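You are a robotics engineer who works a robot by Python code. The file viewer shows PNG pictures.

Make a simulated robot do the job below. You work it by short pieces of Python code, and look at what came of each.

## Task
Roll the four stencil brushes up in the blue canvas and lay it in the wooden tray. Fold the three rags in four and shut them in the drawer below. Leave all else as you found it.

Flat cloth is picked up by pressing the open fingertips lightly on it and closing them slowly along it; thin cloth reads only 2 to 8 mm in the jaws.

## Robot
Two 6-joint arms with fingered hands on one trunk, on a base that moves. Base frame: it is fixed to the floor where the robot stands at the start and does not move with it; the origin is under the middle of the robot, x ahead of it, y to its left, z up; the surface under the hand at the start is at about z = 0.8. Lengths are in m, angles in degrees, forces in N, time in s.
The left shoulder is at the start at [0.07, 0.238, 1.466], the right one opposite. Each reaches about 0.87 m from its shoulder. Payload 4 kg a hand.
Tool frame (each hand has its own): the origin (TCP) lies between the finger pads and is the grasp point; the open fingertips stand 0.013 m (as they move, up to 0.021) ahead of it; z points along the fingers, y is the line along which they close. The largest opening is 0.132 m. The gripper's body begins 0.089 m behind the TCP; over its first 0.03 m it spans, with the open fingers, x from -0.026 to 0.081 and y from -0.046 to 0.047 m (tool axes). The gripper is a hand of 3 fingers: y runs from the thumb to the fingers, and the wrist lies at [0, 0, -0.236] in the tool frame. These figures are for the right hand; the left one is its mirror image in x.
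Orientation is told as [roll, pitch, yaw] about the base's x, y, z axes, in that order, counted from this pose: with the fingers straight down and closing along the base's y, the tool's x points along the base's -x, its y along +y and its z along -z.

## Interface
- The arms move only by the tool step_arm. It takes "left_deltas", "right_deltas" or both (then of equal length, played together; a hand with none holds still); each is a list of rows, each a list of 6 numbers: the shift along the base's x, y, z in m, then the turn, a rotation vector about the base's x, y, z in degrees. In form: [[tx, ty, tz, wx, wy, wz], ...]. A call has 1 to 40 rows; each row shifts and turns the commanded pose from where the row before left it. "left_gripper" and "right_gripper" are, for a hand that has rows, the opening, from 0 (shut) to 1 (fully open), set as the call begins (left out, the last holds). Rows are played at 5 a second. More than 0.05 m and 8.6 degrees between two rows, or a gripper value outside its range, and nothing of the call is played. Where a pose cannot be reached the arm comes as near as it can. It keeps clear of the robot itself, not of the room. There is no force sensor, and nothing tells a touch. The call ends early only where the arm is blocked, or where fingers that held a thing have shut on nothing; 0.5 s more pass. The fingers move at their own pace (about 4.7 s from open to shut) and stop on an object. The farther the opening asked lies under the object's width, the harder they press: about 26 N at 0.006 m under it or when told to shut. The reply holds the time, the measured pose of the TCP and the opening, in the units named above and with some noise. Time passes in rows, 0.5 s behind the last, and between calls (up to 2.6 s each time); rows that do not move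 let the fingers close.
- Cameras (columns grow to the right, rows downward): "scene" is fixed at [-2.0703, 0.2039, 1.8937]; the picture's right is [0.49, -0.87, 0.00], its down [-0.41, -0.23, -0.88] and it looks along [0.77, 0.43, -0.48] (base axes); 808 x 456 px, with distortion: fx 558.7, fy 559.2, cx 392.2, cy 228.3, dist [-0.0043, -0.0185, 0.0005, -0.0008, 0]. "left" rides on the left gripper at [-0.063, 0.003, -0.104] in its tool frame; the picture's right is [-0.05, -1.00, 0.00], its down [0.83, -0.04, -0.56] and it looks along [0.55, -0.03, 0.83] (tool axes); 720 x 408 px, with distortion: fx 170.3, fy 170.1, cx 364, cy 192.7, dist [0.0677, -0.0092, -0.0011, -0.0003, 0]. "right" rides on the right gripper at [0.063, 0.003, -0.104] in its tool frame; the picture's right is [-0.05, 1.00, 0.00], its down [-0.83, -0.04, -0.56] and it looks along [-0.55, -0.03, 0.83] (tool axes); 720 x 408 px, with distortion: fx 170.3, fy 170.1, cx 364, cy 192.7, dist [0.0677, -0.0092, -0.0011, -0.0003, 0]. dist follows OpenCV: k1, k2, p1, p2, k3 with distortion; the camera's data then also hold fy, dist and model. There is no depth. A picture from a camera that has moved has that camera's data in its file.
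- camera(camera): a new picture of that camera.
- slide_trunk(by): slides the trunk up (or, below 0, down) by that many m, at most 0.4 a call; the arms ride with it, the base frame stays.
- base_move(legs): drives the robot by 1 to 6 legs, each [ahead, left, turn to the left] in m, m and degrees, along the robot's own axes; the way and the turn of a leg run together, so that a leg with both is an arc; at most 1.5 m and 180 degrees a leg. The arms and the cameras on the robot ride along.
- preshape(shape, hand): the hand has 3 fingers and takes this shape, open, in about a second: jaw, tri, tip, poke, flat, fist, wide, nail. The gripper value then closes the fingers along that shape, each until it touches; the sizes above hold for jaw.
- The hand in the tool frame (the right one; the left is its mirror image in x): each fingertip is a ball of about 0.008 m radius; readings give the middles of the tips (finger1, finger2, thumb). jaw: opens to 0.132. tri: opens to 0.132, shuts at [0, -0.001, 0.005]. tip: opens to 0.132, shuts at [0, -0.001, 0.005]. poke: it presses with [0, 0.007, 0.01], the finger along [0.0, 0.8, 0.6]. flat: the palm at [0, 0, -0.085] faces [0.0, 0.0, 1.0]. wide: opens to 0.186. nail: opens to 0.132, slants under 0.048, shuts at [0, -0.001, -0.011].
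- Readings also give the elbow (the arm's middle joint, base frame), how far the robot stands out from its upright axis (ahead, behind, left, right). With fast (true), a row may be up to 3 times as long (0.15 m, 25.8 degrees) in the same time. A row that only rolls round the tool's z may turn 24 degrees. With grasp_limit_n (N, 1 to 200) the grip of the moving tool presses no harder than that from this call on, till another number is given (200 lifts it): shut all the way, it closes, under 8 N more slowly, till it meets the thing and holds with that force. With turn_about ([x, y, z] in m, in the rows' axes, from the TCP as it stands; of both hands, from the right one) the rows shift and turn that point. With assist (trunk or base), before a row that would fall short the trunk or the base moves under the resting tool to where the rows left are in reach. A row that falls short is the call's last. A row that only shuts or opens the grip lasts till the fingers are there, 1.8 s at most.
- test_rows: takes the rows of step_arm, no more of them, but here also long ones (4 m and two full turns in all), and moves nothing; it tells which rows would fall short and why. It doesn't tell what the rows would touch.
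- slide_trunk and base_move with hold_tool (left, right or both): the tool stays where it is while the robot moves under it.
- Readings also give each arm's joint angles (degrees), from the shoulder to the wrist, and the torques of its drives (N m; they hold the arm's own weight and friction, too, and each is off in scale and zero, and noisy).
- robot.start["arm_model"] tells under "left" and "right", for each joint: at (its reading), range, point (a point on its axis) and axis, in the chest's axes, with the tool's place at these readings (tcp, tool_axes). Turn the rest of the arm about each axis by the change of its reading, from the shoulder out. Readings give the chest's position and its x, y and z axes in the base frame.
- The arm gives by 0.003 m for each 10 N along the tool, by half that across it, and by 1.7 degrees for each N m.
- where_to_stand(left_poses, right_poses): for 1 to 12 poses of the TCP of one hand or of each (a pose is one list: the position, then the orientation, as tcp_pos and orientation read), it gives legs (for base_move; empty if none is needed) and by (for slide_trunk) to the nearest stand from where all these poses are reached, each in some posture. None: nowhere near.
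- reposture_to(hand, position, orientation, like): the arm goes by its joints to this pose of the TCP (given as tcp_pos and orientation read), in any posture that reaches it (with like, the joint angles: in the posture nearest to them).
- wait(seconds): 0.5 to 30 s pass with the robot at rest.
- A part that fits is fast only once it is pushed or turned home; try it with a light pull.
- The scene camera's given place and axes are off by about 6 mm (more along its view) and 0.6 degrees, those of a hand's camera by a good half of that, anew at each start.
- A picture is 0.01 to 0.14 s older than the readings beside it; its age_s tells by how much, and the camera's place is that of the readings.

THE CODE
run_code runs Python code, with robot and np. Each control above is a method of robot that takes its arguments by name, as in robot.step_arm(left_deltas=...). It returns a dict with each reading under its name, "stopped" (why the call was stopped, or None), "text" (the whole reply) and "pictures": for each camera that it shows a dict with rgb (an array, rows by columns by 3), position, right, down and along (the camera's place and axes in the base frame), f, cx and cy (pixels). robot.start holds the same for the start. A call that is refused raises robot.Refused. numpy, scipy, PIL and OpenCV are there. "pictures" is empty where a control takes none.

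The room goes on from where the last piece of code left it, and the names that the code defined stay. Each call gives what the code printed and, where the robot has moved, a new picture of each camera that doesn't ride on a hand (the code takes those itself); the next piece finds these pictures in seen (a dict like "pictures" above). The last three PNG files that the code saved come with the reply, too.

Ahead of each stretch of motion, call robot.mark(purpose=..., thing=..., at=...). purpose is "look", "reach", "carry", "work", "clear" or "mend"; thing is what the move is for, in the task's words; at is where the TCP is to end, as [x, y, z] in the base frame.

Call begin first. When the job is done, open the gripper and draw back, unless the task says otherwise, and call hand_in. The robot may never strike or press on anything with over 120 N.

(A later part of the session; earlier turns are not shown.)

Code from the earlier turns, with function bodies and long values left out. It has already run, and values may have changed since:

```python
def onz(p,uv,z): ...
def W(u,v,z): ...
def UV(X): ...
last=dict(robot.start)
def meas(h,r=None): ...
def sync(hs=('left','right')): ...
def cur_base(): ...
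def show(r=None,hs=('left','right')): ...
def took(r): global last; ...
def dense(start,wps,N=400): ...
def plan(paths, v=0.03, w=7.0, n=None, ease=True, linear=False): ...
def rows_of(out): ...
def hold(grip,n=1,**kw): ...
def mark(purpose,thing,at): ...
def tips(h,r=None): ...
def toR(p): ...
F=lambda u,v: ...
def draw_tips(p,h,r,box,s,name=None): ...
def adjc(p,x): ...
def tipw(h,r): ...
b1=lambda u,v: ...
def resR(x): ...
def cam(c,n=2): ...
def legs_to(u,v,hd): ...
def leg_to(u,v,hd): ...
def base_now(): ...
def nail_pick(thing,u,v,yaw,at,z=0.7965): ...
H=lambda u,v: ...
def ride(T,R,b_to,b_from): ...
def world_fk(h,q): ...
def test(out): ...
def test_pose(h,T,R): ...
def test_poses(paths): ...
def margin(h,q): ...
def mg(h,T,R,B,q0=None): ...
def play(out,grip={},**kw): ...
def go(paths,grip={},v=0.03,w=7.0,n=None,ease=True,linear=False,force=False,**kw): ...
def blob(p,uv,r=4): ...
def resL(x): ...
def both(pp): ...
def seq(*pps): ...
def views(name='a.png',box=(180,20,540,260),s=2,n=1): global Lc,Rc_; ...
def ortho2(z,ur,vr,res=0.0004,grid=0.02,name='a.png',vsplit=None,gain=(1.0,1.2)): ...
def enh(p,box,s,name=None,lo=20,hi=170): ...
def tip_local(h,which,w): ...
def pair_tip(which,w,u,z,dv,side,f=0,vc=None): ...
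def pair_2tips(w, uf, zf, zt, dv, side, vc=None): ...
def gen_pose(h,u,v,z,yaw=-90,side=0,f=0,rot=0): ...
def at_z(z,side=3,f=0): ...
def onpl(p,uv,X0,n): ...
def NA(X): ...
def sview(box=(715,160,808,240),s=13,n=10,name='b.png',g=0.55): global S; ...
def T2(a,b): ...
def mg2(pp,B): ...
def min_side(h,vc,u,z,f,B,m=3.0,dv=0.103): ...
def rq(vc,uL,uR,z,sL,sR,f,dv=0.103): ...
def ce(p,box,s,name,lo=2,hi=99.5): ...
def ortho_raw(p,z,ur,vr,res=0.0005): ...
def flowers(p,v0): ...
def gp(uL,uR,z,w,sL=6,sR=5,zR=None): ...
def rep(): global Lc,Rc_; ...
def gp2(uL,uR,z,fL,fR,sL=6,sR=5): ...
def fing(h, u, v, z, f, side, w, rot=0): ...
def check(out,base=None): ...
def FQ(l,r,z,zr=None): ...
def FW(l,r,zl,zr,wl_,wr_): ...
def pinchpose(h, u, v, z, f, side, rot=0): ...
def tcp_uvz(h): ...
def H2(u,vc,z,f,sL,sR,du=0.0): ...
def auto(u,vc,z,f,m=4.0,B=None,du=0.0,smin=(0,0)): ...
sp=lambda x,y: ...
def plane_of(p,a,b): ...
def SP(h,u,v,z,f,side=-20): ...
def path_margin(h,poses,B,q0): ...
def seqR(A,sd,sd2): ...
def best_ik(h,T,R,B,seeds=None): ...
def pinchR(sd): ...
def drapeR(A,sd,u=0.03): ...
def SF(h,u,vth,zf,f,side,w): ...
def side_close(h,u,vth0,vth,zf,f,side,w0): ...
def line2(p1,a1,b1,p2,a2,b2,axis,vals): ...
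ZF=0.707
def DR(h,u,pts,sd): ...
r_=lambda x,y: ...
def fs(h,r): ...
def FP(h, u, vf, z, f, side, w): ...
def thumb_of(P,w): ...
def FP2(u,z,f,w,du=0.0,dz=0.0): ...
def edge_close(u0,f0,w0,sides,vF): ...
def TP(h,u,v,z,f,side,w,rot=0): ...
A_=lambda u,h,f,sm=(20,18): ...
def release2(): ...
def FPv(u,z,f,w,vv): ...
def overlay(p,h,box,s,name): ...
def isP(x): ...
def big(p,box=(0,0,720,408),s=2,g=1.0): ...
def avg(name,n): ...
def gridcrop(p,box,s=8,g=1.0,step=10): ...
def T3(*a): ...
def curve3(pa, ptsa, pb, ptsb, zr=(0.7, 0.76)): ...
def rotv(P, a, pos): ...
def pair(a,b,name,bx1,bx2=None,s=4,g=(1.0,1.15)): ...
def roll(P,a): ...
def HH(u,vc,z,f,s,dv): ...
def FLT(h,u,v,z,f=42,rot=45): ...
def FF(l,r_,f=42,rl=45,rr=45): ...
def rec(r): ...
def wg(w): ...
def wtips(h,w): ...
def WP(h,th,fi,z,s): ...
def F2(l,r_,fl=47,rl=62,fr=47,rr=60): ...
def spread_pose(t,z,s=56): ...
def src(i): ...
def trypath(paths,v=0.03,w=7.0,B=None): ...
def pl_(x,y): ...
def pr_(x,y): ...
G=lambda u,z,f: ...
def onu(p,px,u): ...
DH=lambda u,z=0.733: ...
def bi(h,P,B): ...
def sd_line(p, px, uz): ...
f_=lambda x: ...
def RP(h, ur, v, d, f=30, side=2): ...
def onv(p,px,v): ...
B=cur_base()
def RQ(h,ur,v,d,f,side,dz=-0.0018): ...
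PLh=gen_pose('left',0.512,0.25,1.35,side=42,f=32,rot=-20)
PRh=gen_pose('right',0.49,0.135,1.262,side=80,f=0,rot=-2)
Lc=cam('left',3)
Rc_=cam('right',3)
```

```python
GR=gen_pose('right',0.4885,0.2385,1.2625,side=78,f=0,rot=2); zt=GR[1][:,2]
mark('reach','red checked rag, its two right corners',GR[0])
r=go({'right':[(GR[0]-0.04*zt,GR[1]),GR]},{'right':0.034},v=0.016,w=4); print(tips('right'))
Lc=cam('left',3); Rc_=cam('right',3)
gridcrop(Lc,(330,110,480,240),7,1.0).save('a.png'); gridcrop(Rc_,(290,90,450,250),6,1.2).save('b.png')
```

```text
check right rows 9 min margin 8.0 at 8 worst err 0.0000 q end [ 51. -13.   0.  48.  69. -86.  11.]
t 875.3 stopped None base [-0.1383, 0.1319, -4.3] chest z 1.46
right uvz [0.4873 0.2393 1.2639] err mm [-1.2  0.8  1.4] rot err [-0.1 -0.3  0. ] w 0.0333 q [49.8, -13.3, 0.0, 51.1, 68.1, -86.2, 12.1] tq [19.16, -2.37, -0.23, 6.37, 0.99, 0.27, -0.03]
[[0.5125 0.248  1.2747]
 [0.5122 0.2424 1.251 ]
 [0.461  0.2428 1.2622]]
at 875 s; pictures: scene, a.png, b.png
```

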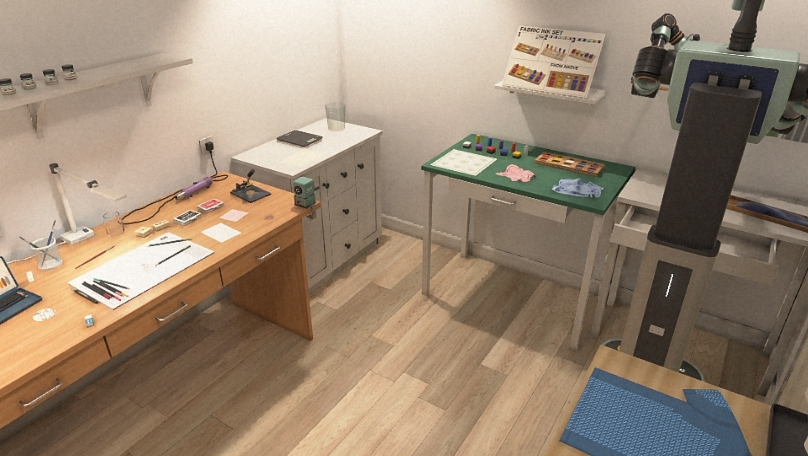

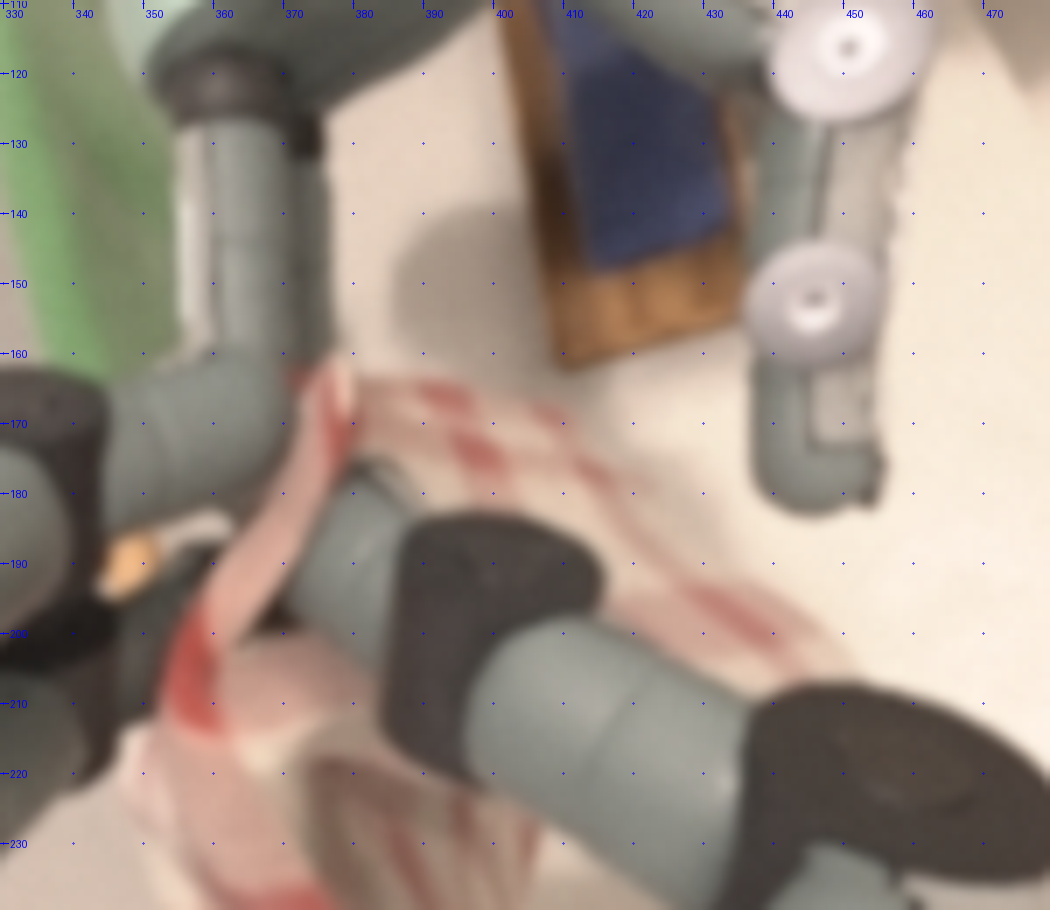

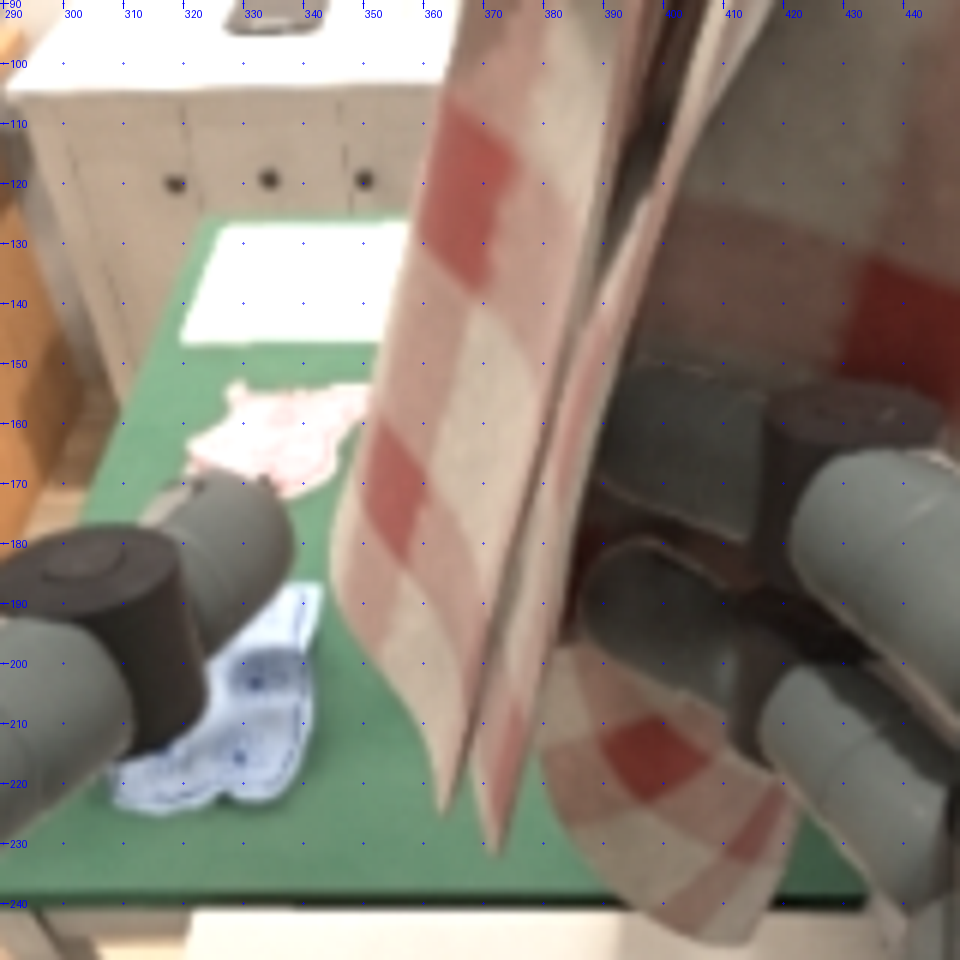

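```python
r=play({'right':[GR]*5},{'right':0.0},grasp_limit_n=16); show(r); print(tips('right'))
Lc=cam('left',3); Rc_=cam('right',3)
gridcrop(Lc,(330,110,480,240),7,1.0).save('a.png'); gridcrop(Rc_,(260,0,500,260),4,1.2).save('b.png')
print(np.linalg.norm(meas('left')[0]-meas('right')[0]))
```

```text
t 878.0 stopped None base [-0.1383, 0.1319, -4.3] chest z 1.46
left uvz [0.5119 0.2502 1.3513] err mm [-0.1  0.2  1.3] rot err [0.  0.2 0.1] w 0.002 q [59.7, 8.9, 0.0, 69.4, 60.5, -109.3, -7.6] tq [19.34, 1.45, 0.33, 4.91, 0.68, 0.49, 0.09]
right uvz [0.4879 0.2393 1.264 ] err mm [-0.6  0.8  1.5] rot err [-0.1 -0.3  0. ] w 0.0 q [50.0, -13.2, 0.0, 50.9, 68.2, -86.2, 12.1] tq [17.89, -2.74, -0.2, 6.37, 0.71, 0.04, 0.0]
[[0.4951 0.2488 1.2744]
 [0.4957 0.2429 1.2513]
 [0.4822 0.2435 1.2629]]
0.09118218027663075
at 878 s; pictures: scene, a.png, b.png
```

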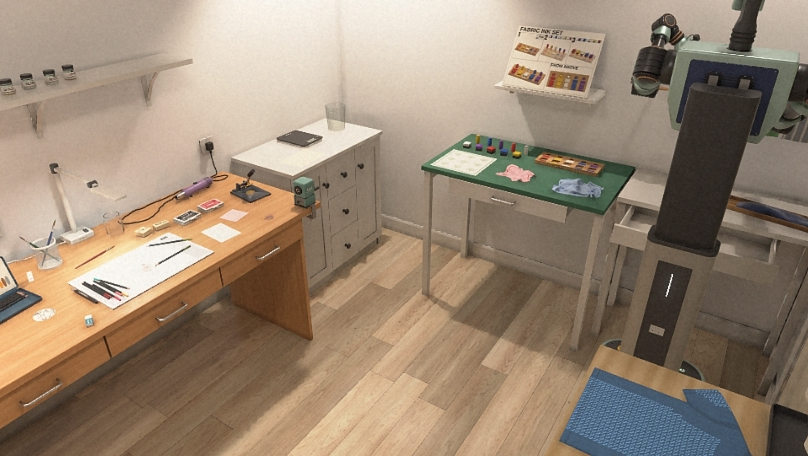

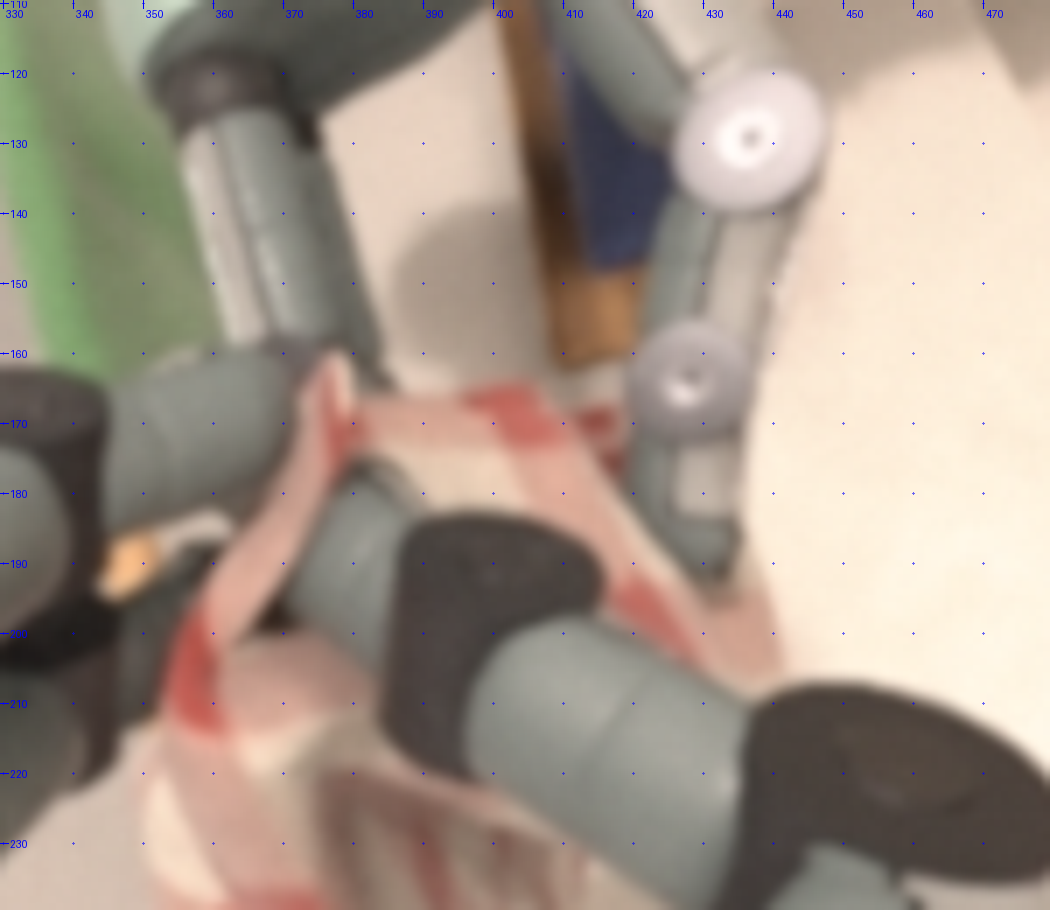

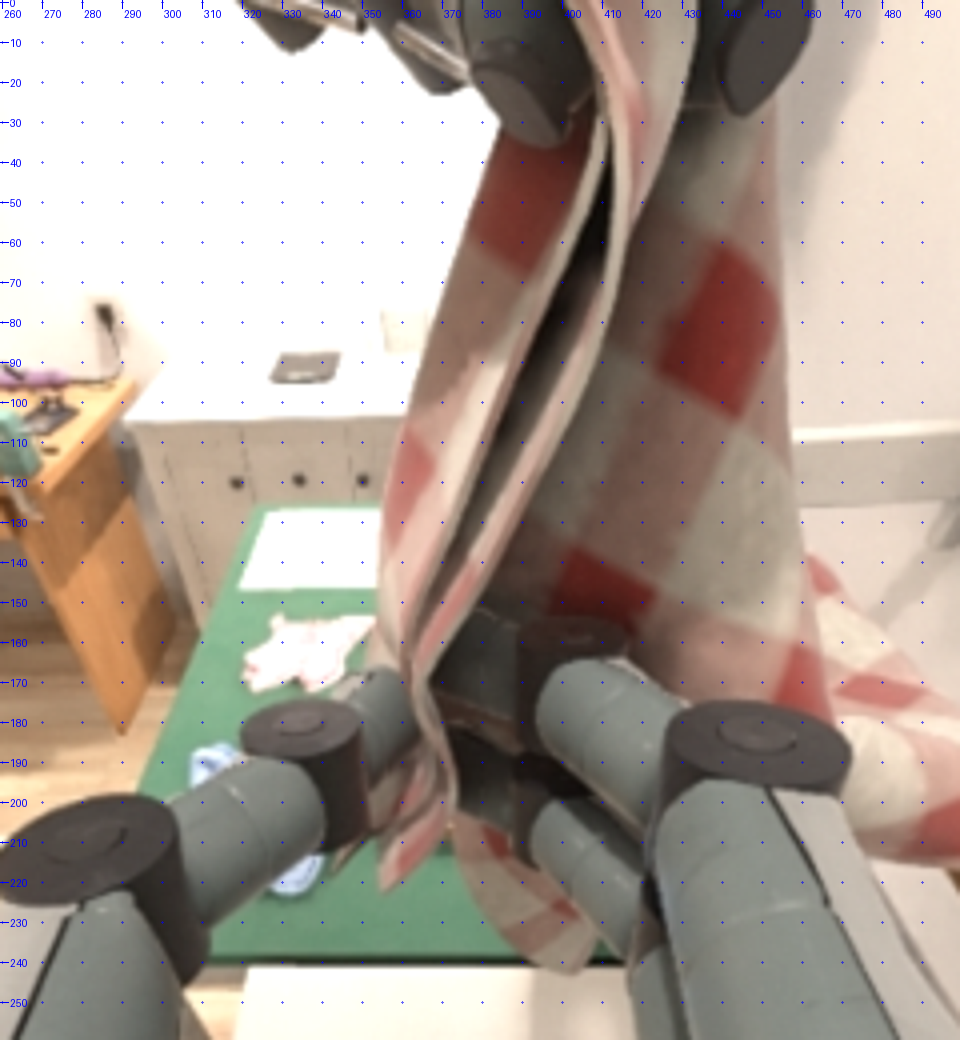

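```python
mark('work','red checked rag',W(0.44,0.12,1.22))
pl=[gen_pose('left',0.495,0.238,1.338,side=49,f=32,rot=-11),gen_pose('left',0.465,0.222,1.295,side=54,f=32,rot=-3),gen_pose('left',0.44,0.212,1.235,side=56,f=30)]
pr=[gen_pose('right',0.48,0.185,1.266,side=62,f=14,rot=1),gen_pose('right',0.46,0.137,1.262,side=44,f=30),gen_pose('right',0.44,0.120,1.235,side=36,f=34)]
print([round(np.linalg.norm(a[0]-b[0]),4) for a,b in zip(pl,pr)])
r=go({'left':pl,'right':pr},v=0.014,w=4.5)
took(robot.wait(seconds=1.0))
Lc=cam('left',3); Rc_=cam('right',3); S=cam('scene',4)
pair(Lc,Rc_,'a.png',(240,0,500,280),s=3)
```

```text
[np.float64(0.0907), np.float64(0.0913), np.float64(0.092)]
check left rows 17 min margin 6.5 at 0 worst err 0.0001 q end [ 28.   9.   0.  97.  65. -92.   4.]
check right rows 17 min margin -8.4 at 16 worst err 0.0001 q end [  26.  -22.    0.  107.   14. -100.   -1.]
Traceback (most recent call last):
  File "code358", line 5, in <module>
    r=go({'left':pl,'right':pr},v=0.014,w=4.5)
  File "code41", line 22, in go
    out=plan(paths,v,w,n,ease,linear); check(out)
                                       ~~~~~^^^^^
  File "code110", line 10, in check
    if mmin<99: raise RuntimeError('margin too small')
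                ^^^^^^^^^^^^^^^^^^^^^^^^^^^^^^^^^^^^^^
RuntimeError: margin too small
at 878 s; pictures: none, as the robot has not moved
```

```python
pl=[gen_pose('left',0.492,0.228,1.338,side=49,f=32,rot=-11),gen_pose('left',0.46,0.185,1.295,side=54,f=32,rot=-3),gen_pose('left',0.435,0.142,1.235,side=56,f=30)]
pr=[gen_pose('right',0.477,0.175,1.266,side=63,f=14,rot=1),gen_pose('right',0.455,0.10,1.262,side=47,f=28),gen_pose('right',0.435,0.050,1.235,side=37,f=34)]
print([round(np.linalg.norm(a[0]-b[0]),4) for a,b in zip(pl,pr)])
r=go({'left':pl,'right':pr},v=0.014,w=4.5)
took(robot.wait(seconds=1.0))
Lc=cam('left',3); Rc_=cam('right',3); S=cam('scene',4)
pair(Lc,Rc_,'a.png',(240,0,500,280),s=3)
```

```text
[np.float64(0.0907), np.float64(0.0913), np.float64(0.092)]
check left rows 18 min margin 6.5 at 0 worst err 0.0001 q end [ 27.  -4.   0.  99.  52. -94.   4.]
check right rows 18 min margin 8.1 at 17 worst err 0.0001 q end [  26.   -6.    0.  110.   32. -101.    6.]
t 882.1 stopped None base [-0.1383, 0.1319, -4.3] chest z 1.46
left uvz [0.4346 0.1386 1.2382] err mm [-0.4 -3.4  3.2] rot err [-0.4 -0.3 -0.1] w 0.0017 q [26.9, -4.5, 0.0, 99.7, 52.0, -93.9, 4.7] tq [12.72, 1.29, 0.33, 4.63, -0.41, 0.2, 0.08]
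right uvz [0.434  0.0511 1.2358] err mm [-1.   1.1  0.8] rot err [-0.3  0.2  0. ] w 0.0 q [25.7, -6.4, 0.0, 111.1, 31.1, -101.6, 5.6] tq [13.62, 0.92, -0.13, 6.81, -0.27, 0.54, 0.06]
at 883 s; pictures: scene, a.png
```

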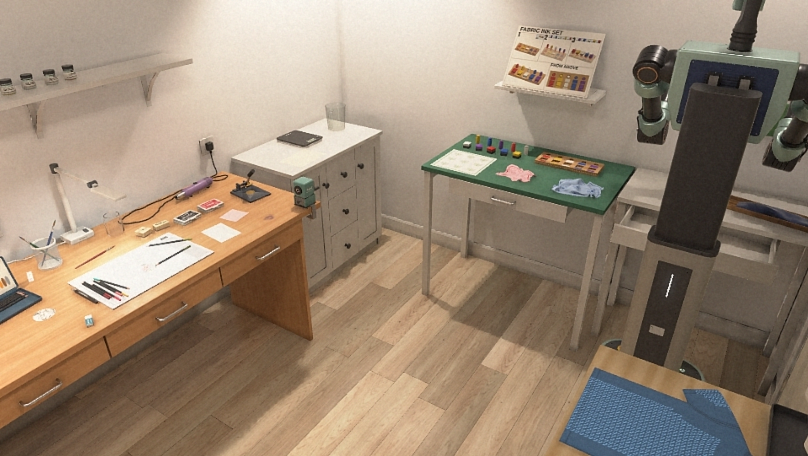

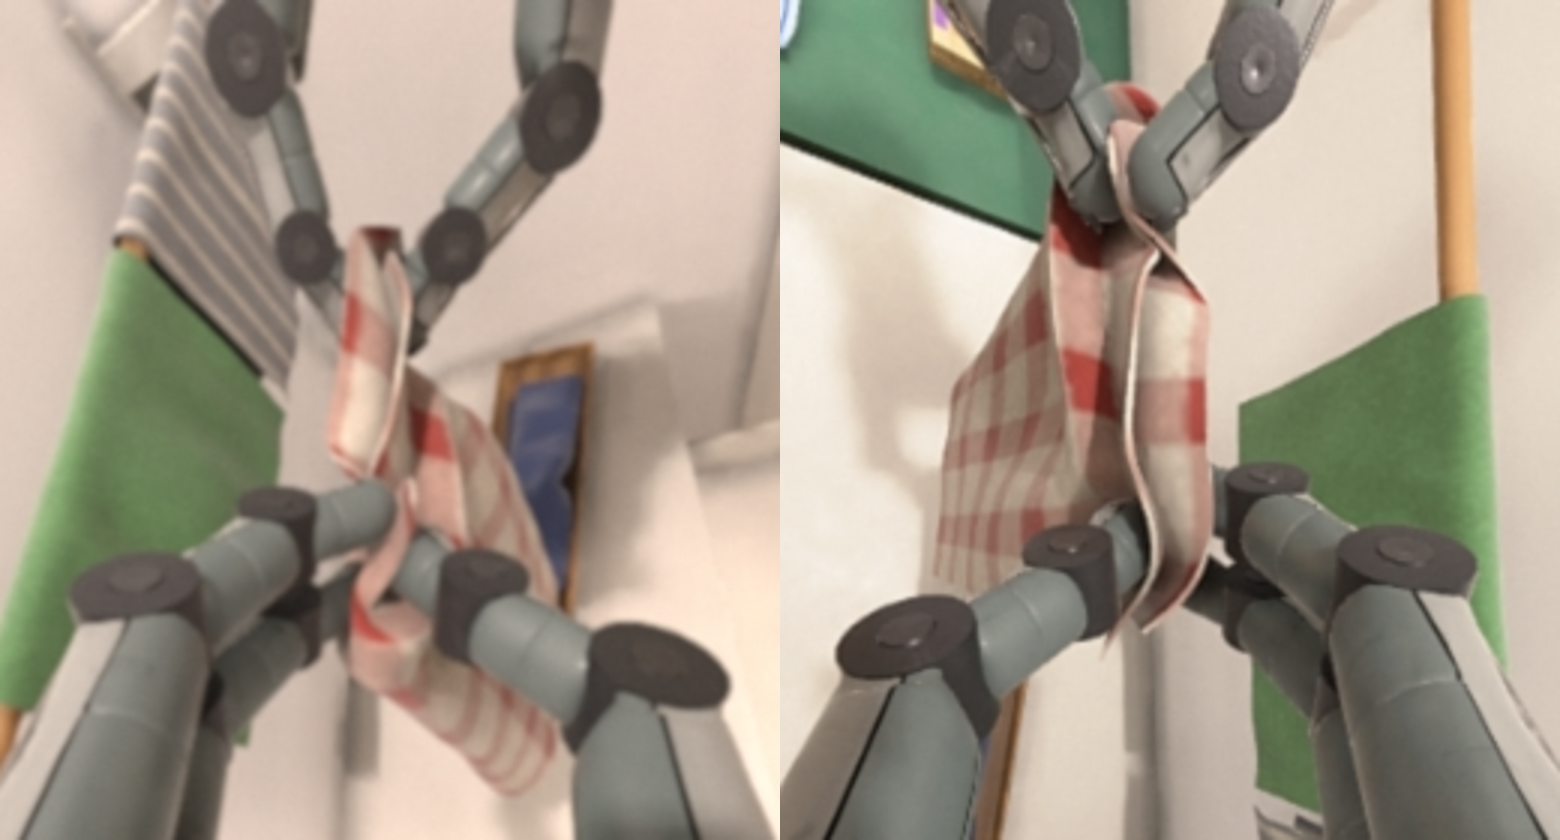

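```python
mark('carry','red checked rag',W(0.18,-0.055,0.95))
r=go({'left':[gen_pose('left',0.43,0.137,1.17,side=56,f=26)],'right':[gen_pose('right',0.43,0.052,1.17,side=36,f=28)]},v=0.02,w=4)
r=took(robot.base_move(legs=[leg_to(-0.245,-0.01,0)])); sync(); print(base_now())
r=took(robot.slide_trunk(by=-0.06)); sync(); show()
Lc=cam('left',3); Rc_=cam('right',3); S=cam('scene',6)
big(Lc,s=2,g=1.0).save('a.png'); big(Rc_,s=2,g=1.1).save('b.png'); gridcrop(S,(660,100,808,290),6,1.15).save('c.png')
```

```text
check left rows 6 min margin 6.1 at 5 worst err 0.0000 q end [ 23.  -4.   0.  93.  52. -90.  -0.]
check right rows 6 min margin 6.0 at 5 worst err 0.0000 q end [ 22.  -6.   0. 105.  30. -98.   4.]
t 885.0 stopped None base [-0.1383, 0.1319, -4.3] chest z 1.46
left uvz [0.4296 0.135  1.1717] err mm [-0.4 -2.   1.7] rot err [-0.1 -0.3 -0.2] w 0.0017 q [22.6, -4.8, 0.0, 94.0, 51.4, -90.4, -0.1] tq [12.89, -0.63, 0.34, 5.08, 0.29, 0.29, 0.07]
right uvz [0.4281 0.0518 1.1713] err mm [-1.9 -0.2  1.3] rot err [ 0.1  0.1 -0. ] w 0.0 q [21.4, -6.4, 0.0, 105.9, 30.1, -98.4, 4.0] tq [13.08, -1.31, -0.21, 6.42, 0.22, 0.61, 0.02]
[-0.246  -0.0124  0.1   ]
t 888.5 stopped None base [-0.246, 0.0062, -4.2] chest z 1.4001
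left uvz [0.3327 0.001  1.1122] err mm [0. 0. 0.] rot err [0. 0. 0.] w 0.0017 q [22.5, -4.9, 0.0, 94.3, 51.2, -90.2, 0.5] tq [12.12, -0.85, 0.4, 5.05, 0.45, 0.37, 0.05]
right uvz [ 0.3316 -0.081   1.1118] err mm [0. 0. 0.] rot err [0. 0. 0.] w 0.0 q [21.5, -6.5, 0.0, 105.8, 30.0, -98.4, 3.9] tq [12.79, -1.26, -0.18, 6.14, 0.3, 0.63, -0.01]
at 889 s; pictures: scene, a.png, b.png, c.png
```

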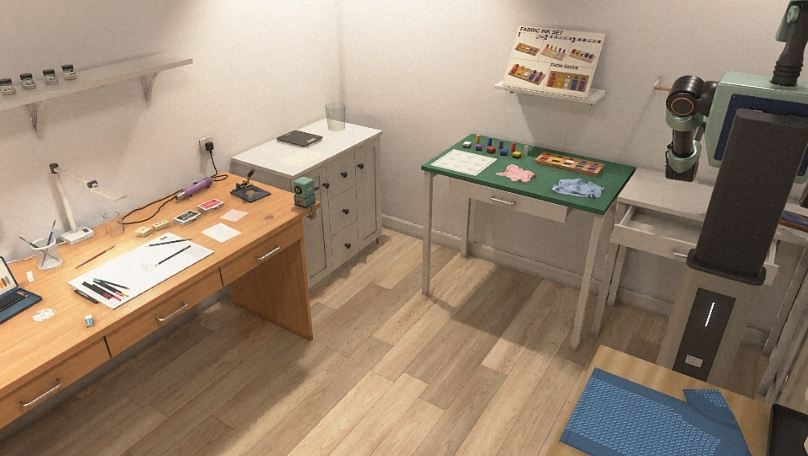

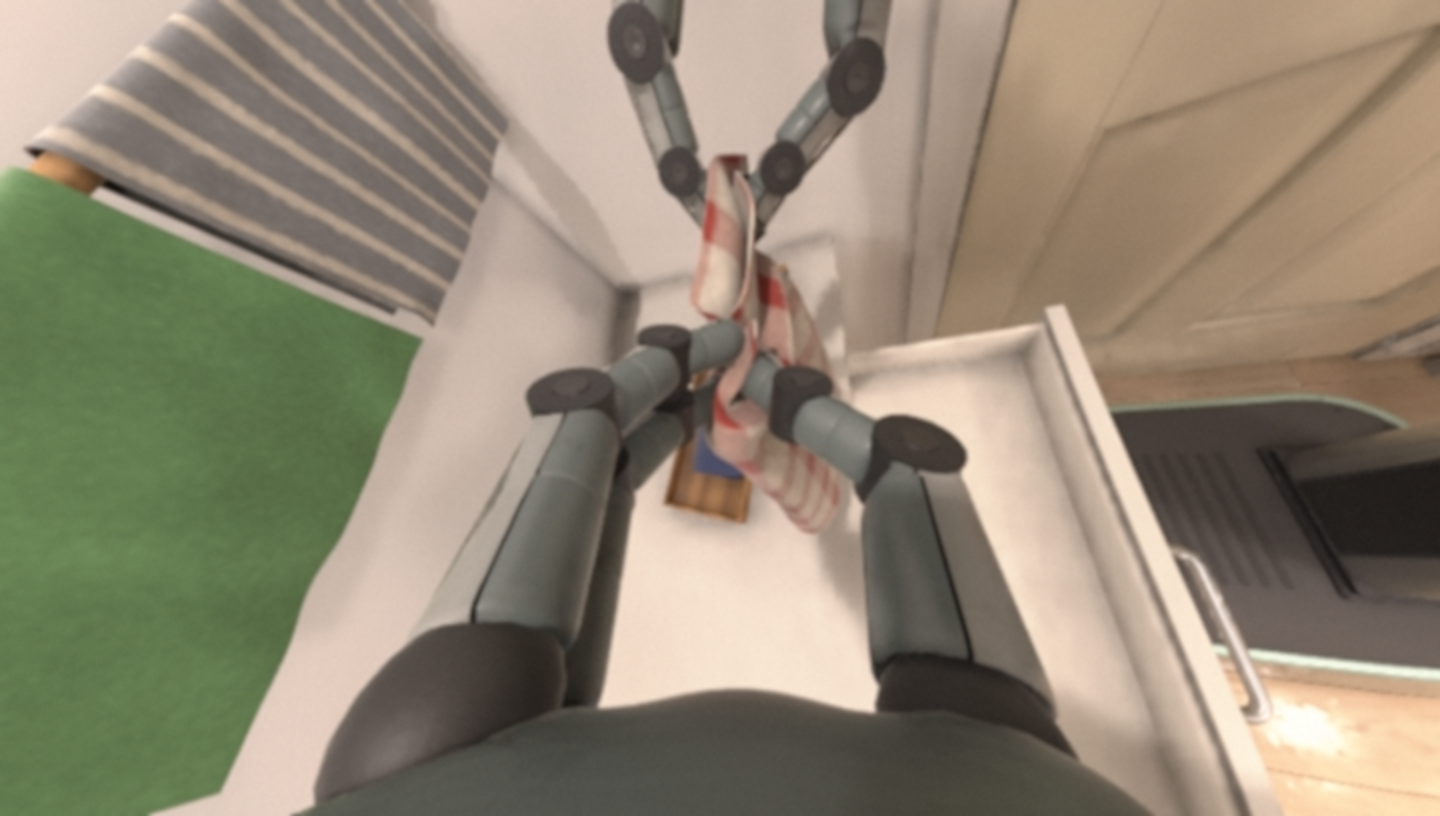

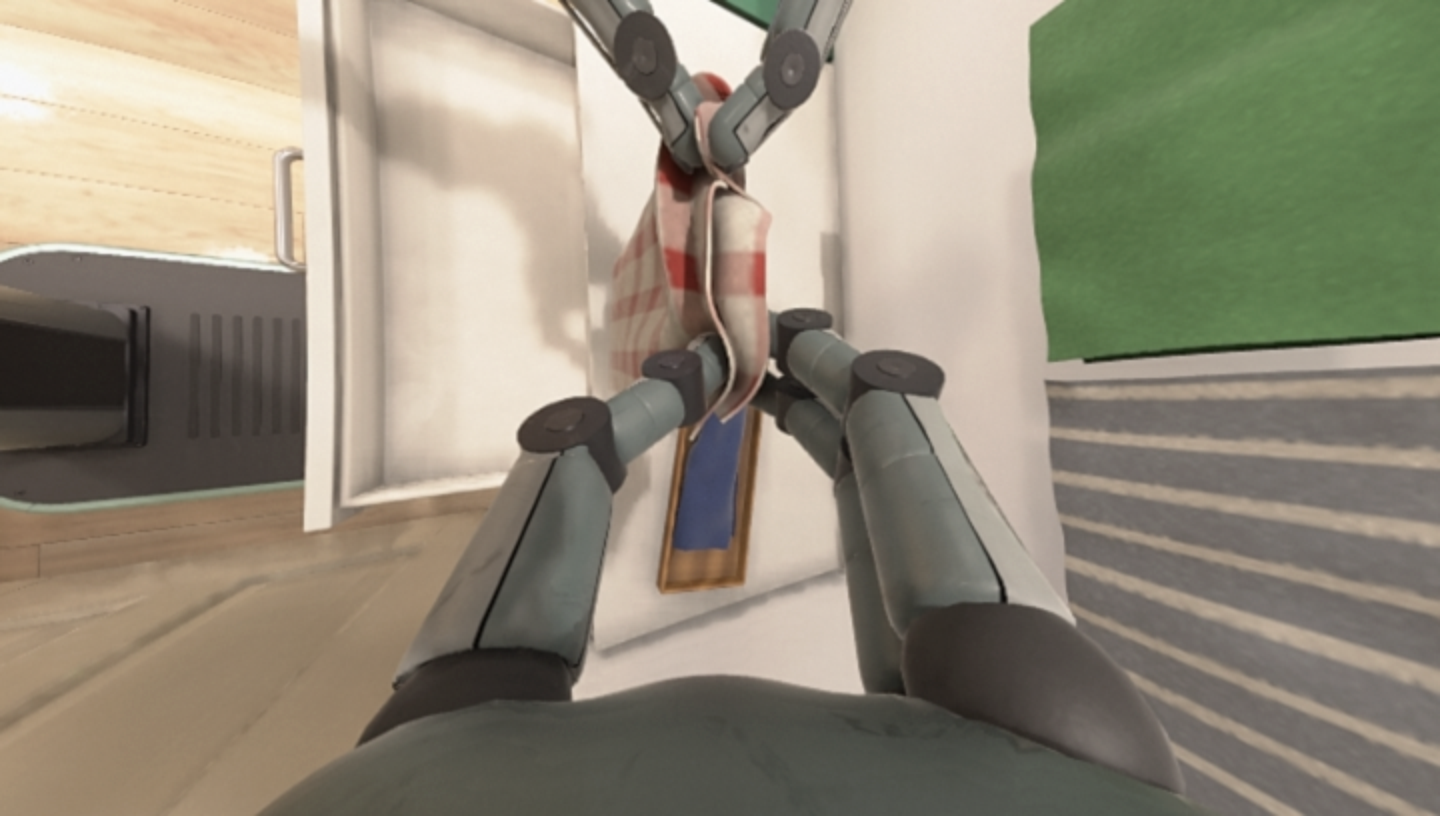

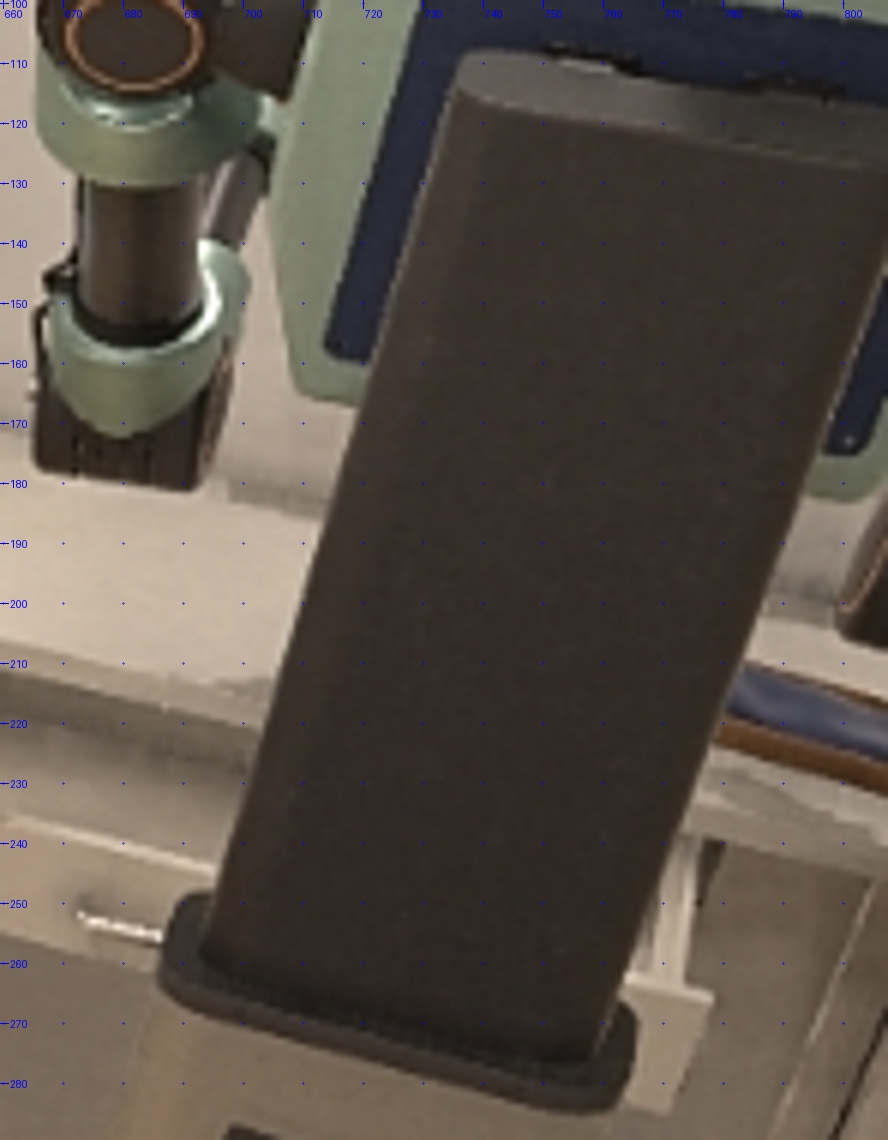

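```python
print('panel R corner',T3((Lc,(531.5,152.5)),(Rc_,(152,265))), T3((Lc,(522,154)),(Rc_,(166,263.5))))
print('inner top R corner',T3((Lc,(519,163)),(Rc_,(174,250))))
print('floor R corner',T3((Lc,(512,177)),(Rc_,(191,242.5))))
for z in (0.765,):
    print('right wall top inner',[UV(onz(Rc_,px,z)).round(3).tolist() for px in ((176,249),(250,240))],[UV(onz(Lc,px,z)).round(3).tolist() for px in ((430,180),(518,165))])
print('floor edges',[UV(onz(Rc_,px,0.707)).round(3).tolist() for px in ((191,242),(190,120),(186,2),(286,32))])
print('door foot',[UV(onz(Rc_,px,0.0)).round(3).tolist() for px in ((0,292),(240,256))],[UV(onz(Lc,px,0.0)).round(3).tolist() for px in ((560,190),(700,178))])
print('table R end',[UV(onz(Rc_,px,0.8)).round(3).tolist() for px in ((298,326),(415,284))])
print('elbows',UV(last['left_elbow']),UV(last['right_elbow']),last['stands out'])
gridcrop(Rc_,(285,70,400,225),7,1.1).save('b.png'); gridcrop(Lc,(335,110,440,280),6,1.0).save('a.png')
```

```text
panel R corner (array([ 0.0934, -0.1895,  0.7745]), [[0.9, -0.2], [1.3, -0.2]]) (array([ 0.1076, -0.1913,  0.7717]), [[0.6, -0.2], [0.9, -0.1]])
inner top R corner (array([ 0.1178, -0.1693,  0.774 ]), [[0.8, -0.2], [1.1, -0.2]])
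floor R corner (array([ 0.1124, -0.1708,  0.6985]), [[-0.4, 0.1], [-0.6, 0.1]])
right wall top inner [[0.116, -0.17, 0.765], [0.224, -0.171, 0.765]] [[0.298, -0.164, 0.765], [0.118, -0.169, 0.765]]
floor edges [[0.116, -0.169, 0.707], [0.116, 0.096, 0.707], [0.119, 0.352, 0.707], [0.314, 0.374, 0.707]]
door foot [[-0.603, -0.373, 0.0], [0.085, -0.381, 0.0]] [[-0.293, -0.363, 0.0], [-0.7, -0.359, 0.0]]
table R end [[0.315, -0.359, 0.8], [0.644, -0.355, 0.8]]
elbows [-0.025   0.1987  1.117 ] [-0.0311 -0.2129  1.115 ] [0.62, 0.27, 0.3, 0.3]
at 889 s; pictures: b.png, a.png
```

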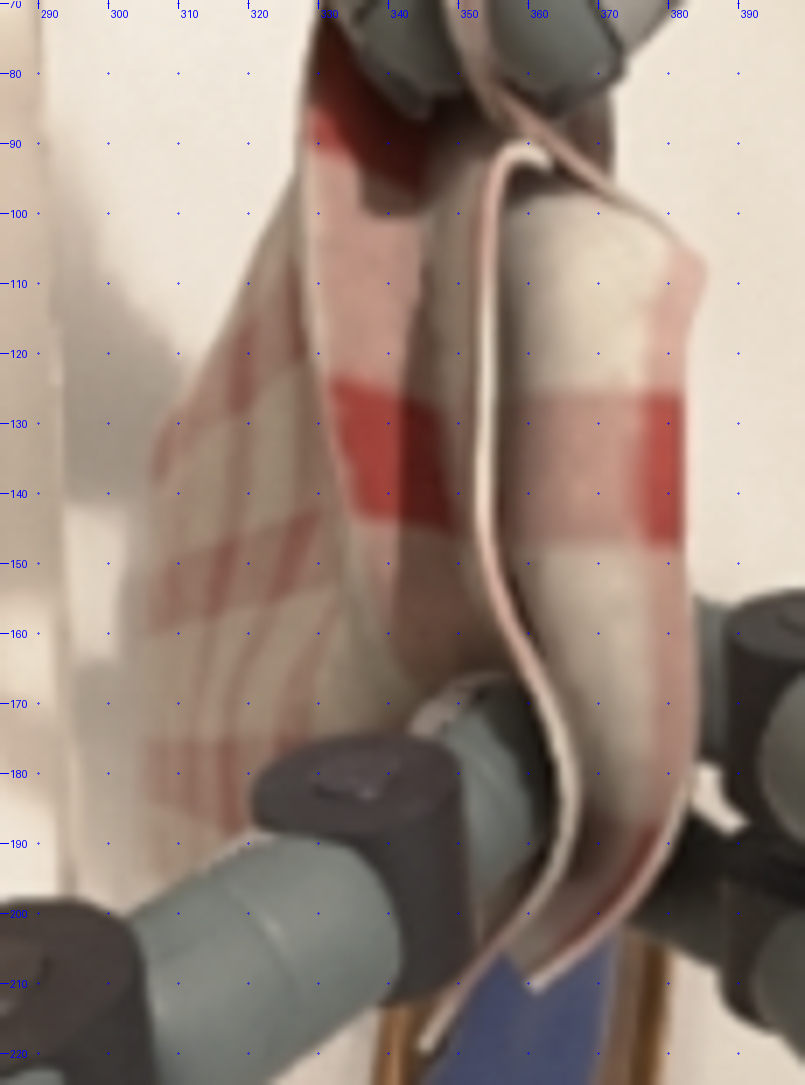

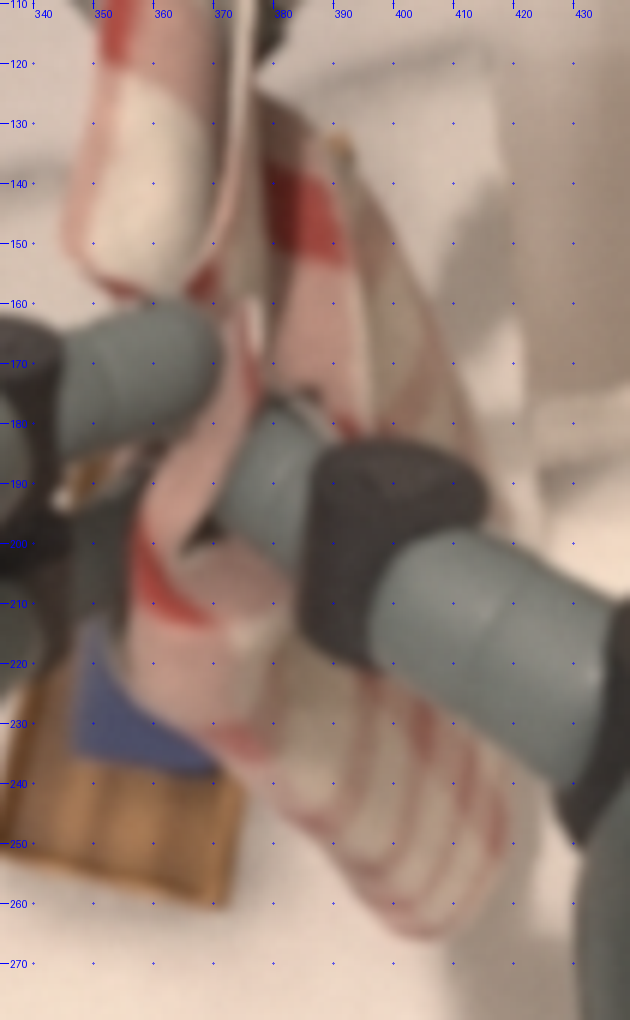

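```python
print('crease bottom',T3((Lc,(414,258)),(Rc_,(306,135))),T3((Lc,(407,266)),(Rc_,(309,131))))
for z in (0.88,0.90): print(z,'R',[UV(onz(Rc_,px,z)).round(3).tolist() for px in ((306,135),(302,160),(302,195))],'L',[UV(onz(Lc,px,z)).round(3).tolist() for px in ((419,248),(407,266),(416,200))])
B=cur_base()
SPC=0.085
def D2(u,h,f,vc=-0.055,sL=56,sR=34,sp=None):
    sp=sp or SPC
    return {'left':gen_pose('left',u,vc+sp/2,ZF+h,side=sL,f=f),'right':gen_pose('right',u,vc-sp/2,ZF+h,side=sR,f=f)}
for u,h,f in ((0.185,0.26,20),(0.18,0.225,20),(0.23,0.18,20),(0.283,0.11,20),(0.24,0.08,18),(0.19,0.035,15)):
    print((u,h),[[bi(hh,D2(u,h,f,sL=a,sR=b)[hh],B)[0] for hh in ('left','right')] for a,b in ((56,34),(60,36),(64,38))])
```

```text
crease bottom (array([0.3334, 0.0374, 0.8727]), [[2.7, 0.1], [2.5, 0.2]]) (array([0.3445, 0.0505, 0.8641]), [[4.7, -0.1], [4.3, 0.0]])
0.88 R [[0.328, 0.034, 0.88], [0.319, -0.014, 0.88], [0.317, -0.08, 0.88]] L [[0.327, 0.021, 0.88], [0.35, 0.051, 0.88], [0.325, -0.069, 0.88]]
0.9 R [[0.325, 0.027, 0.9], [0.316, -0.019, 0.9], [0.315, -0.081, 0.9]] L [[0.325, 0.023, 0.9], [0.346, 0.051, 0.9], [0.322, -0.062, 0.9]]
(0.185, 0.26) [[0.8, 6.2], [3.0, 8.1], [4.8, 10.0]]
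(0.18, 0.225) [[1.6, 6.7], [3.6, 8.5], [5.2, 10.1]]
(0.23, 0.18) [[3.6, 8.2], [5.1, 9.4], [6.3, 10.6]]
(0.283, 0.11) [[6.1, 9.3], [9.0, 10.1], [-99.0, 10.9]]
(0.24, 0.08) [[5.3, 9.2], [6.9, 10.1], [-99.0, 10.9]]
(0.19, 0.035) [[5.5, 9.3], [8.6, 10.2], [-99.0, 11.0]]
at 889 s; pictures: none, as the robot has not moved
```

```python
def D2(u,h,f,vc=-0.06,sL=61,sR=35,dz=0.004,du=0.0,sp=None):
    sp=sp or SPC
    return {'left':gen_pose('left',u+du,vc+sp/2,ZF+h-dz,side=sL,f=f),'right':gen_pose('right',u-du,vc-sp/2,ZF+h+dz,side=sR,f=f)}
r=go(seq(D2(0.25,0.36,24,vc=-0.05,sL=59,dz=0.002),D2(0.19,0.30,20,vc=-0.057),D2(0.172,0.247,18)),v=0.018,w=4)
took(robot.wait(seconds=1.0))
Lc=cam('left',3); Rc_=cam('right',3)
gridcrop(Lc,(320,110,470,290),6,0.95).save('a.png'); gridcrop(Rc_,(270,70,420,260),6,1.05).save('b.png'); show()
```

```text
check left rows 16 min margin 2.3 at 10 worst err 0.0000 q end [ -6.  -7.   0.  98.  55. -83. -15.]
check right rows 16 min margin 5.4 at 1 worst err 0.0000 q end [-10.  -3.   0. 116.  32. -90.  -2.]
t 893.0 stopped None base [-0.246, 0.0062, -4.2] chest z 1.4001
left uvz [ 0.1713 -0.018   0.95  ] err mm [-0.7 -0.5 -0. ] rot err [-0.1 -0.   0.2] w 0.0017 q [-6.7, -6.9, 0.0, 98.3, 55.4, -82.7, -15.0] tq [4.81, -0.64, 0.34, 5.19, 0.0, 0.12, 0.03]
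right uvz [ 0.1709 -0.1032  0.9569] err mm [-1.1 -0.7 -1.1] rot err [-0.3  0.1  0.1] w 0.0 q [-9.8, -3.4, 0.0, 116.7, 31.8, -90.0, -2.2] tq [5.96, 0.2, -0.17, 7.5, 0.11, 0.43, 0.02]
t 894.0 stopped None base [-0.246, 0.0062, -4.2] chest z 1.4001
left uvz [ 0.1711 -0.0183  0.9496] err mm [-0.9 -0.8 -0.4] rot err [-0.1 -0.   0.2] w 0.0017 q [-6.8, -6.9, 0.0, 98.3, 55.4, -82.6, -15.0] tq [5.02, -0.29, 0.32, 5.17, 0.09, 0.08, 0.07]
right uvz [ 0.1708 -0.1033  0.9568] err mm [-1.2 -0.8 -1.2] rot err [-0.3  0.1  0.1] w 0.0 q [-9.8, -3.4, 0.0, 116.7, 31.7, -90.0, -2.2] tq [6.17, 0.17, -0.16, 7.56, 0.16, 0.41, 0.04]
at 894 s; pictures: scene, a.png, b.png
```

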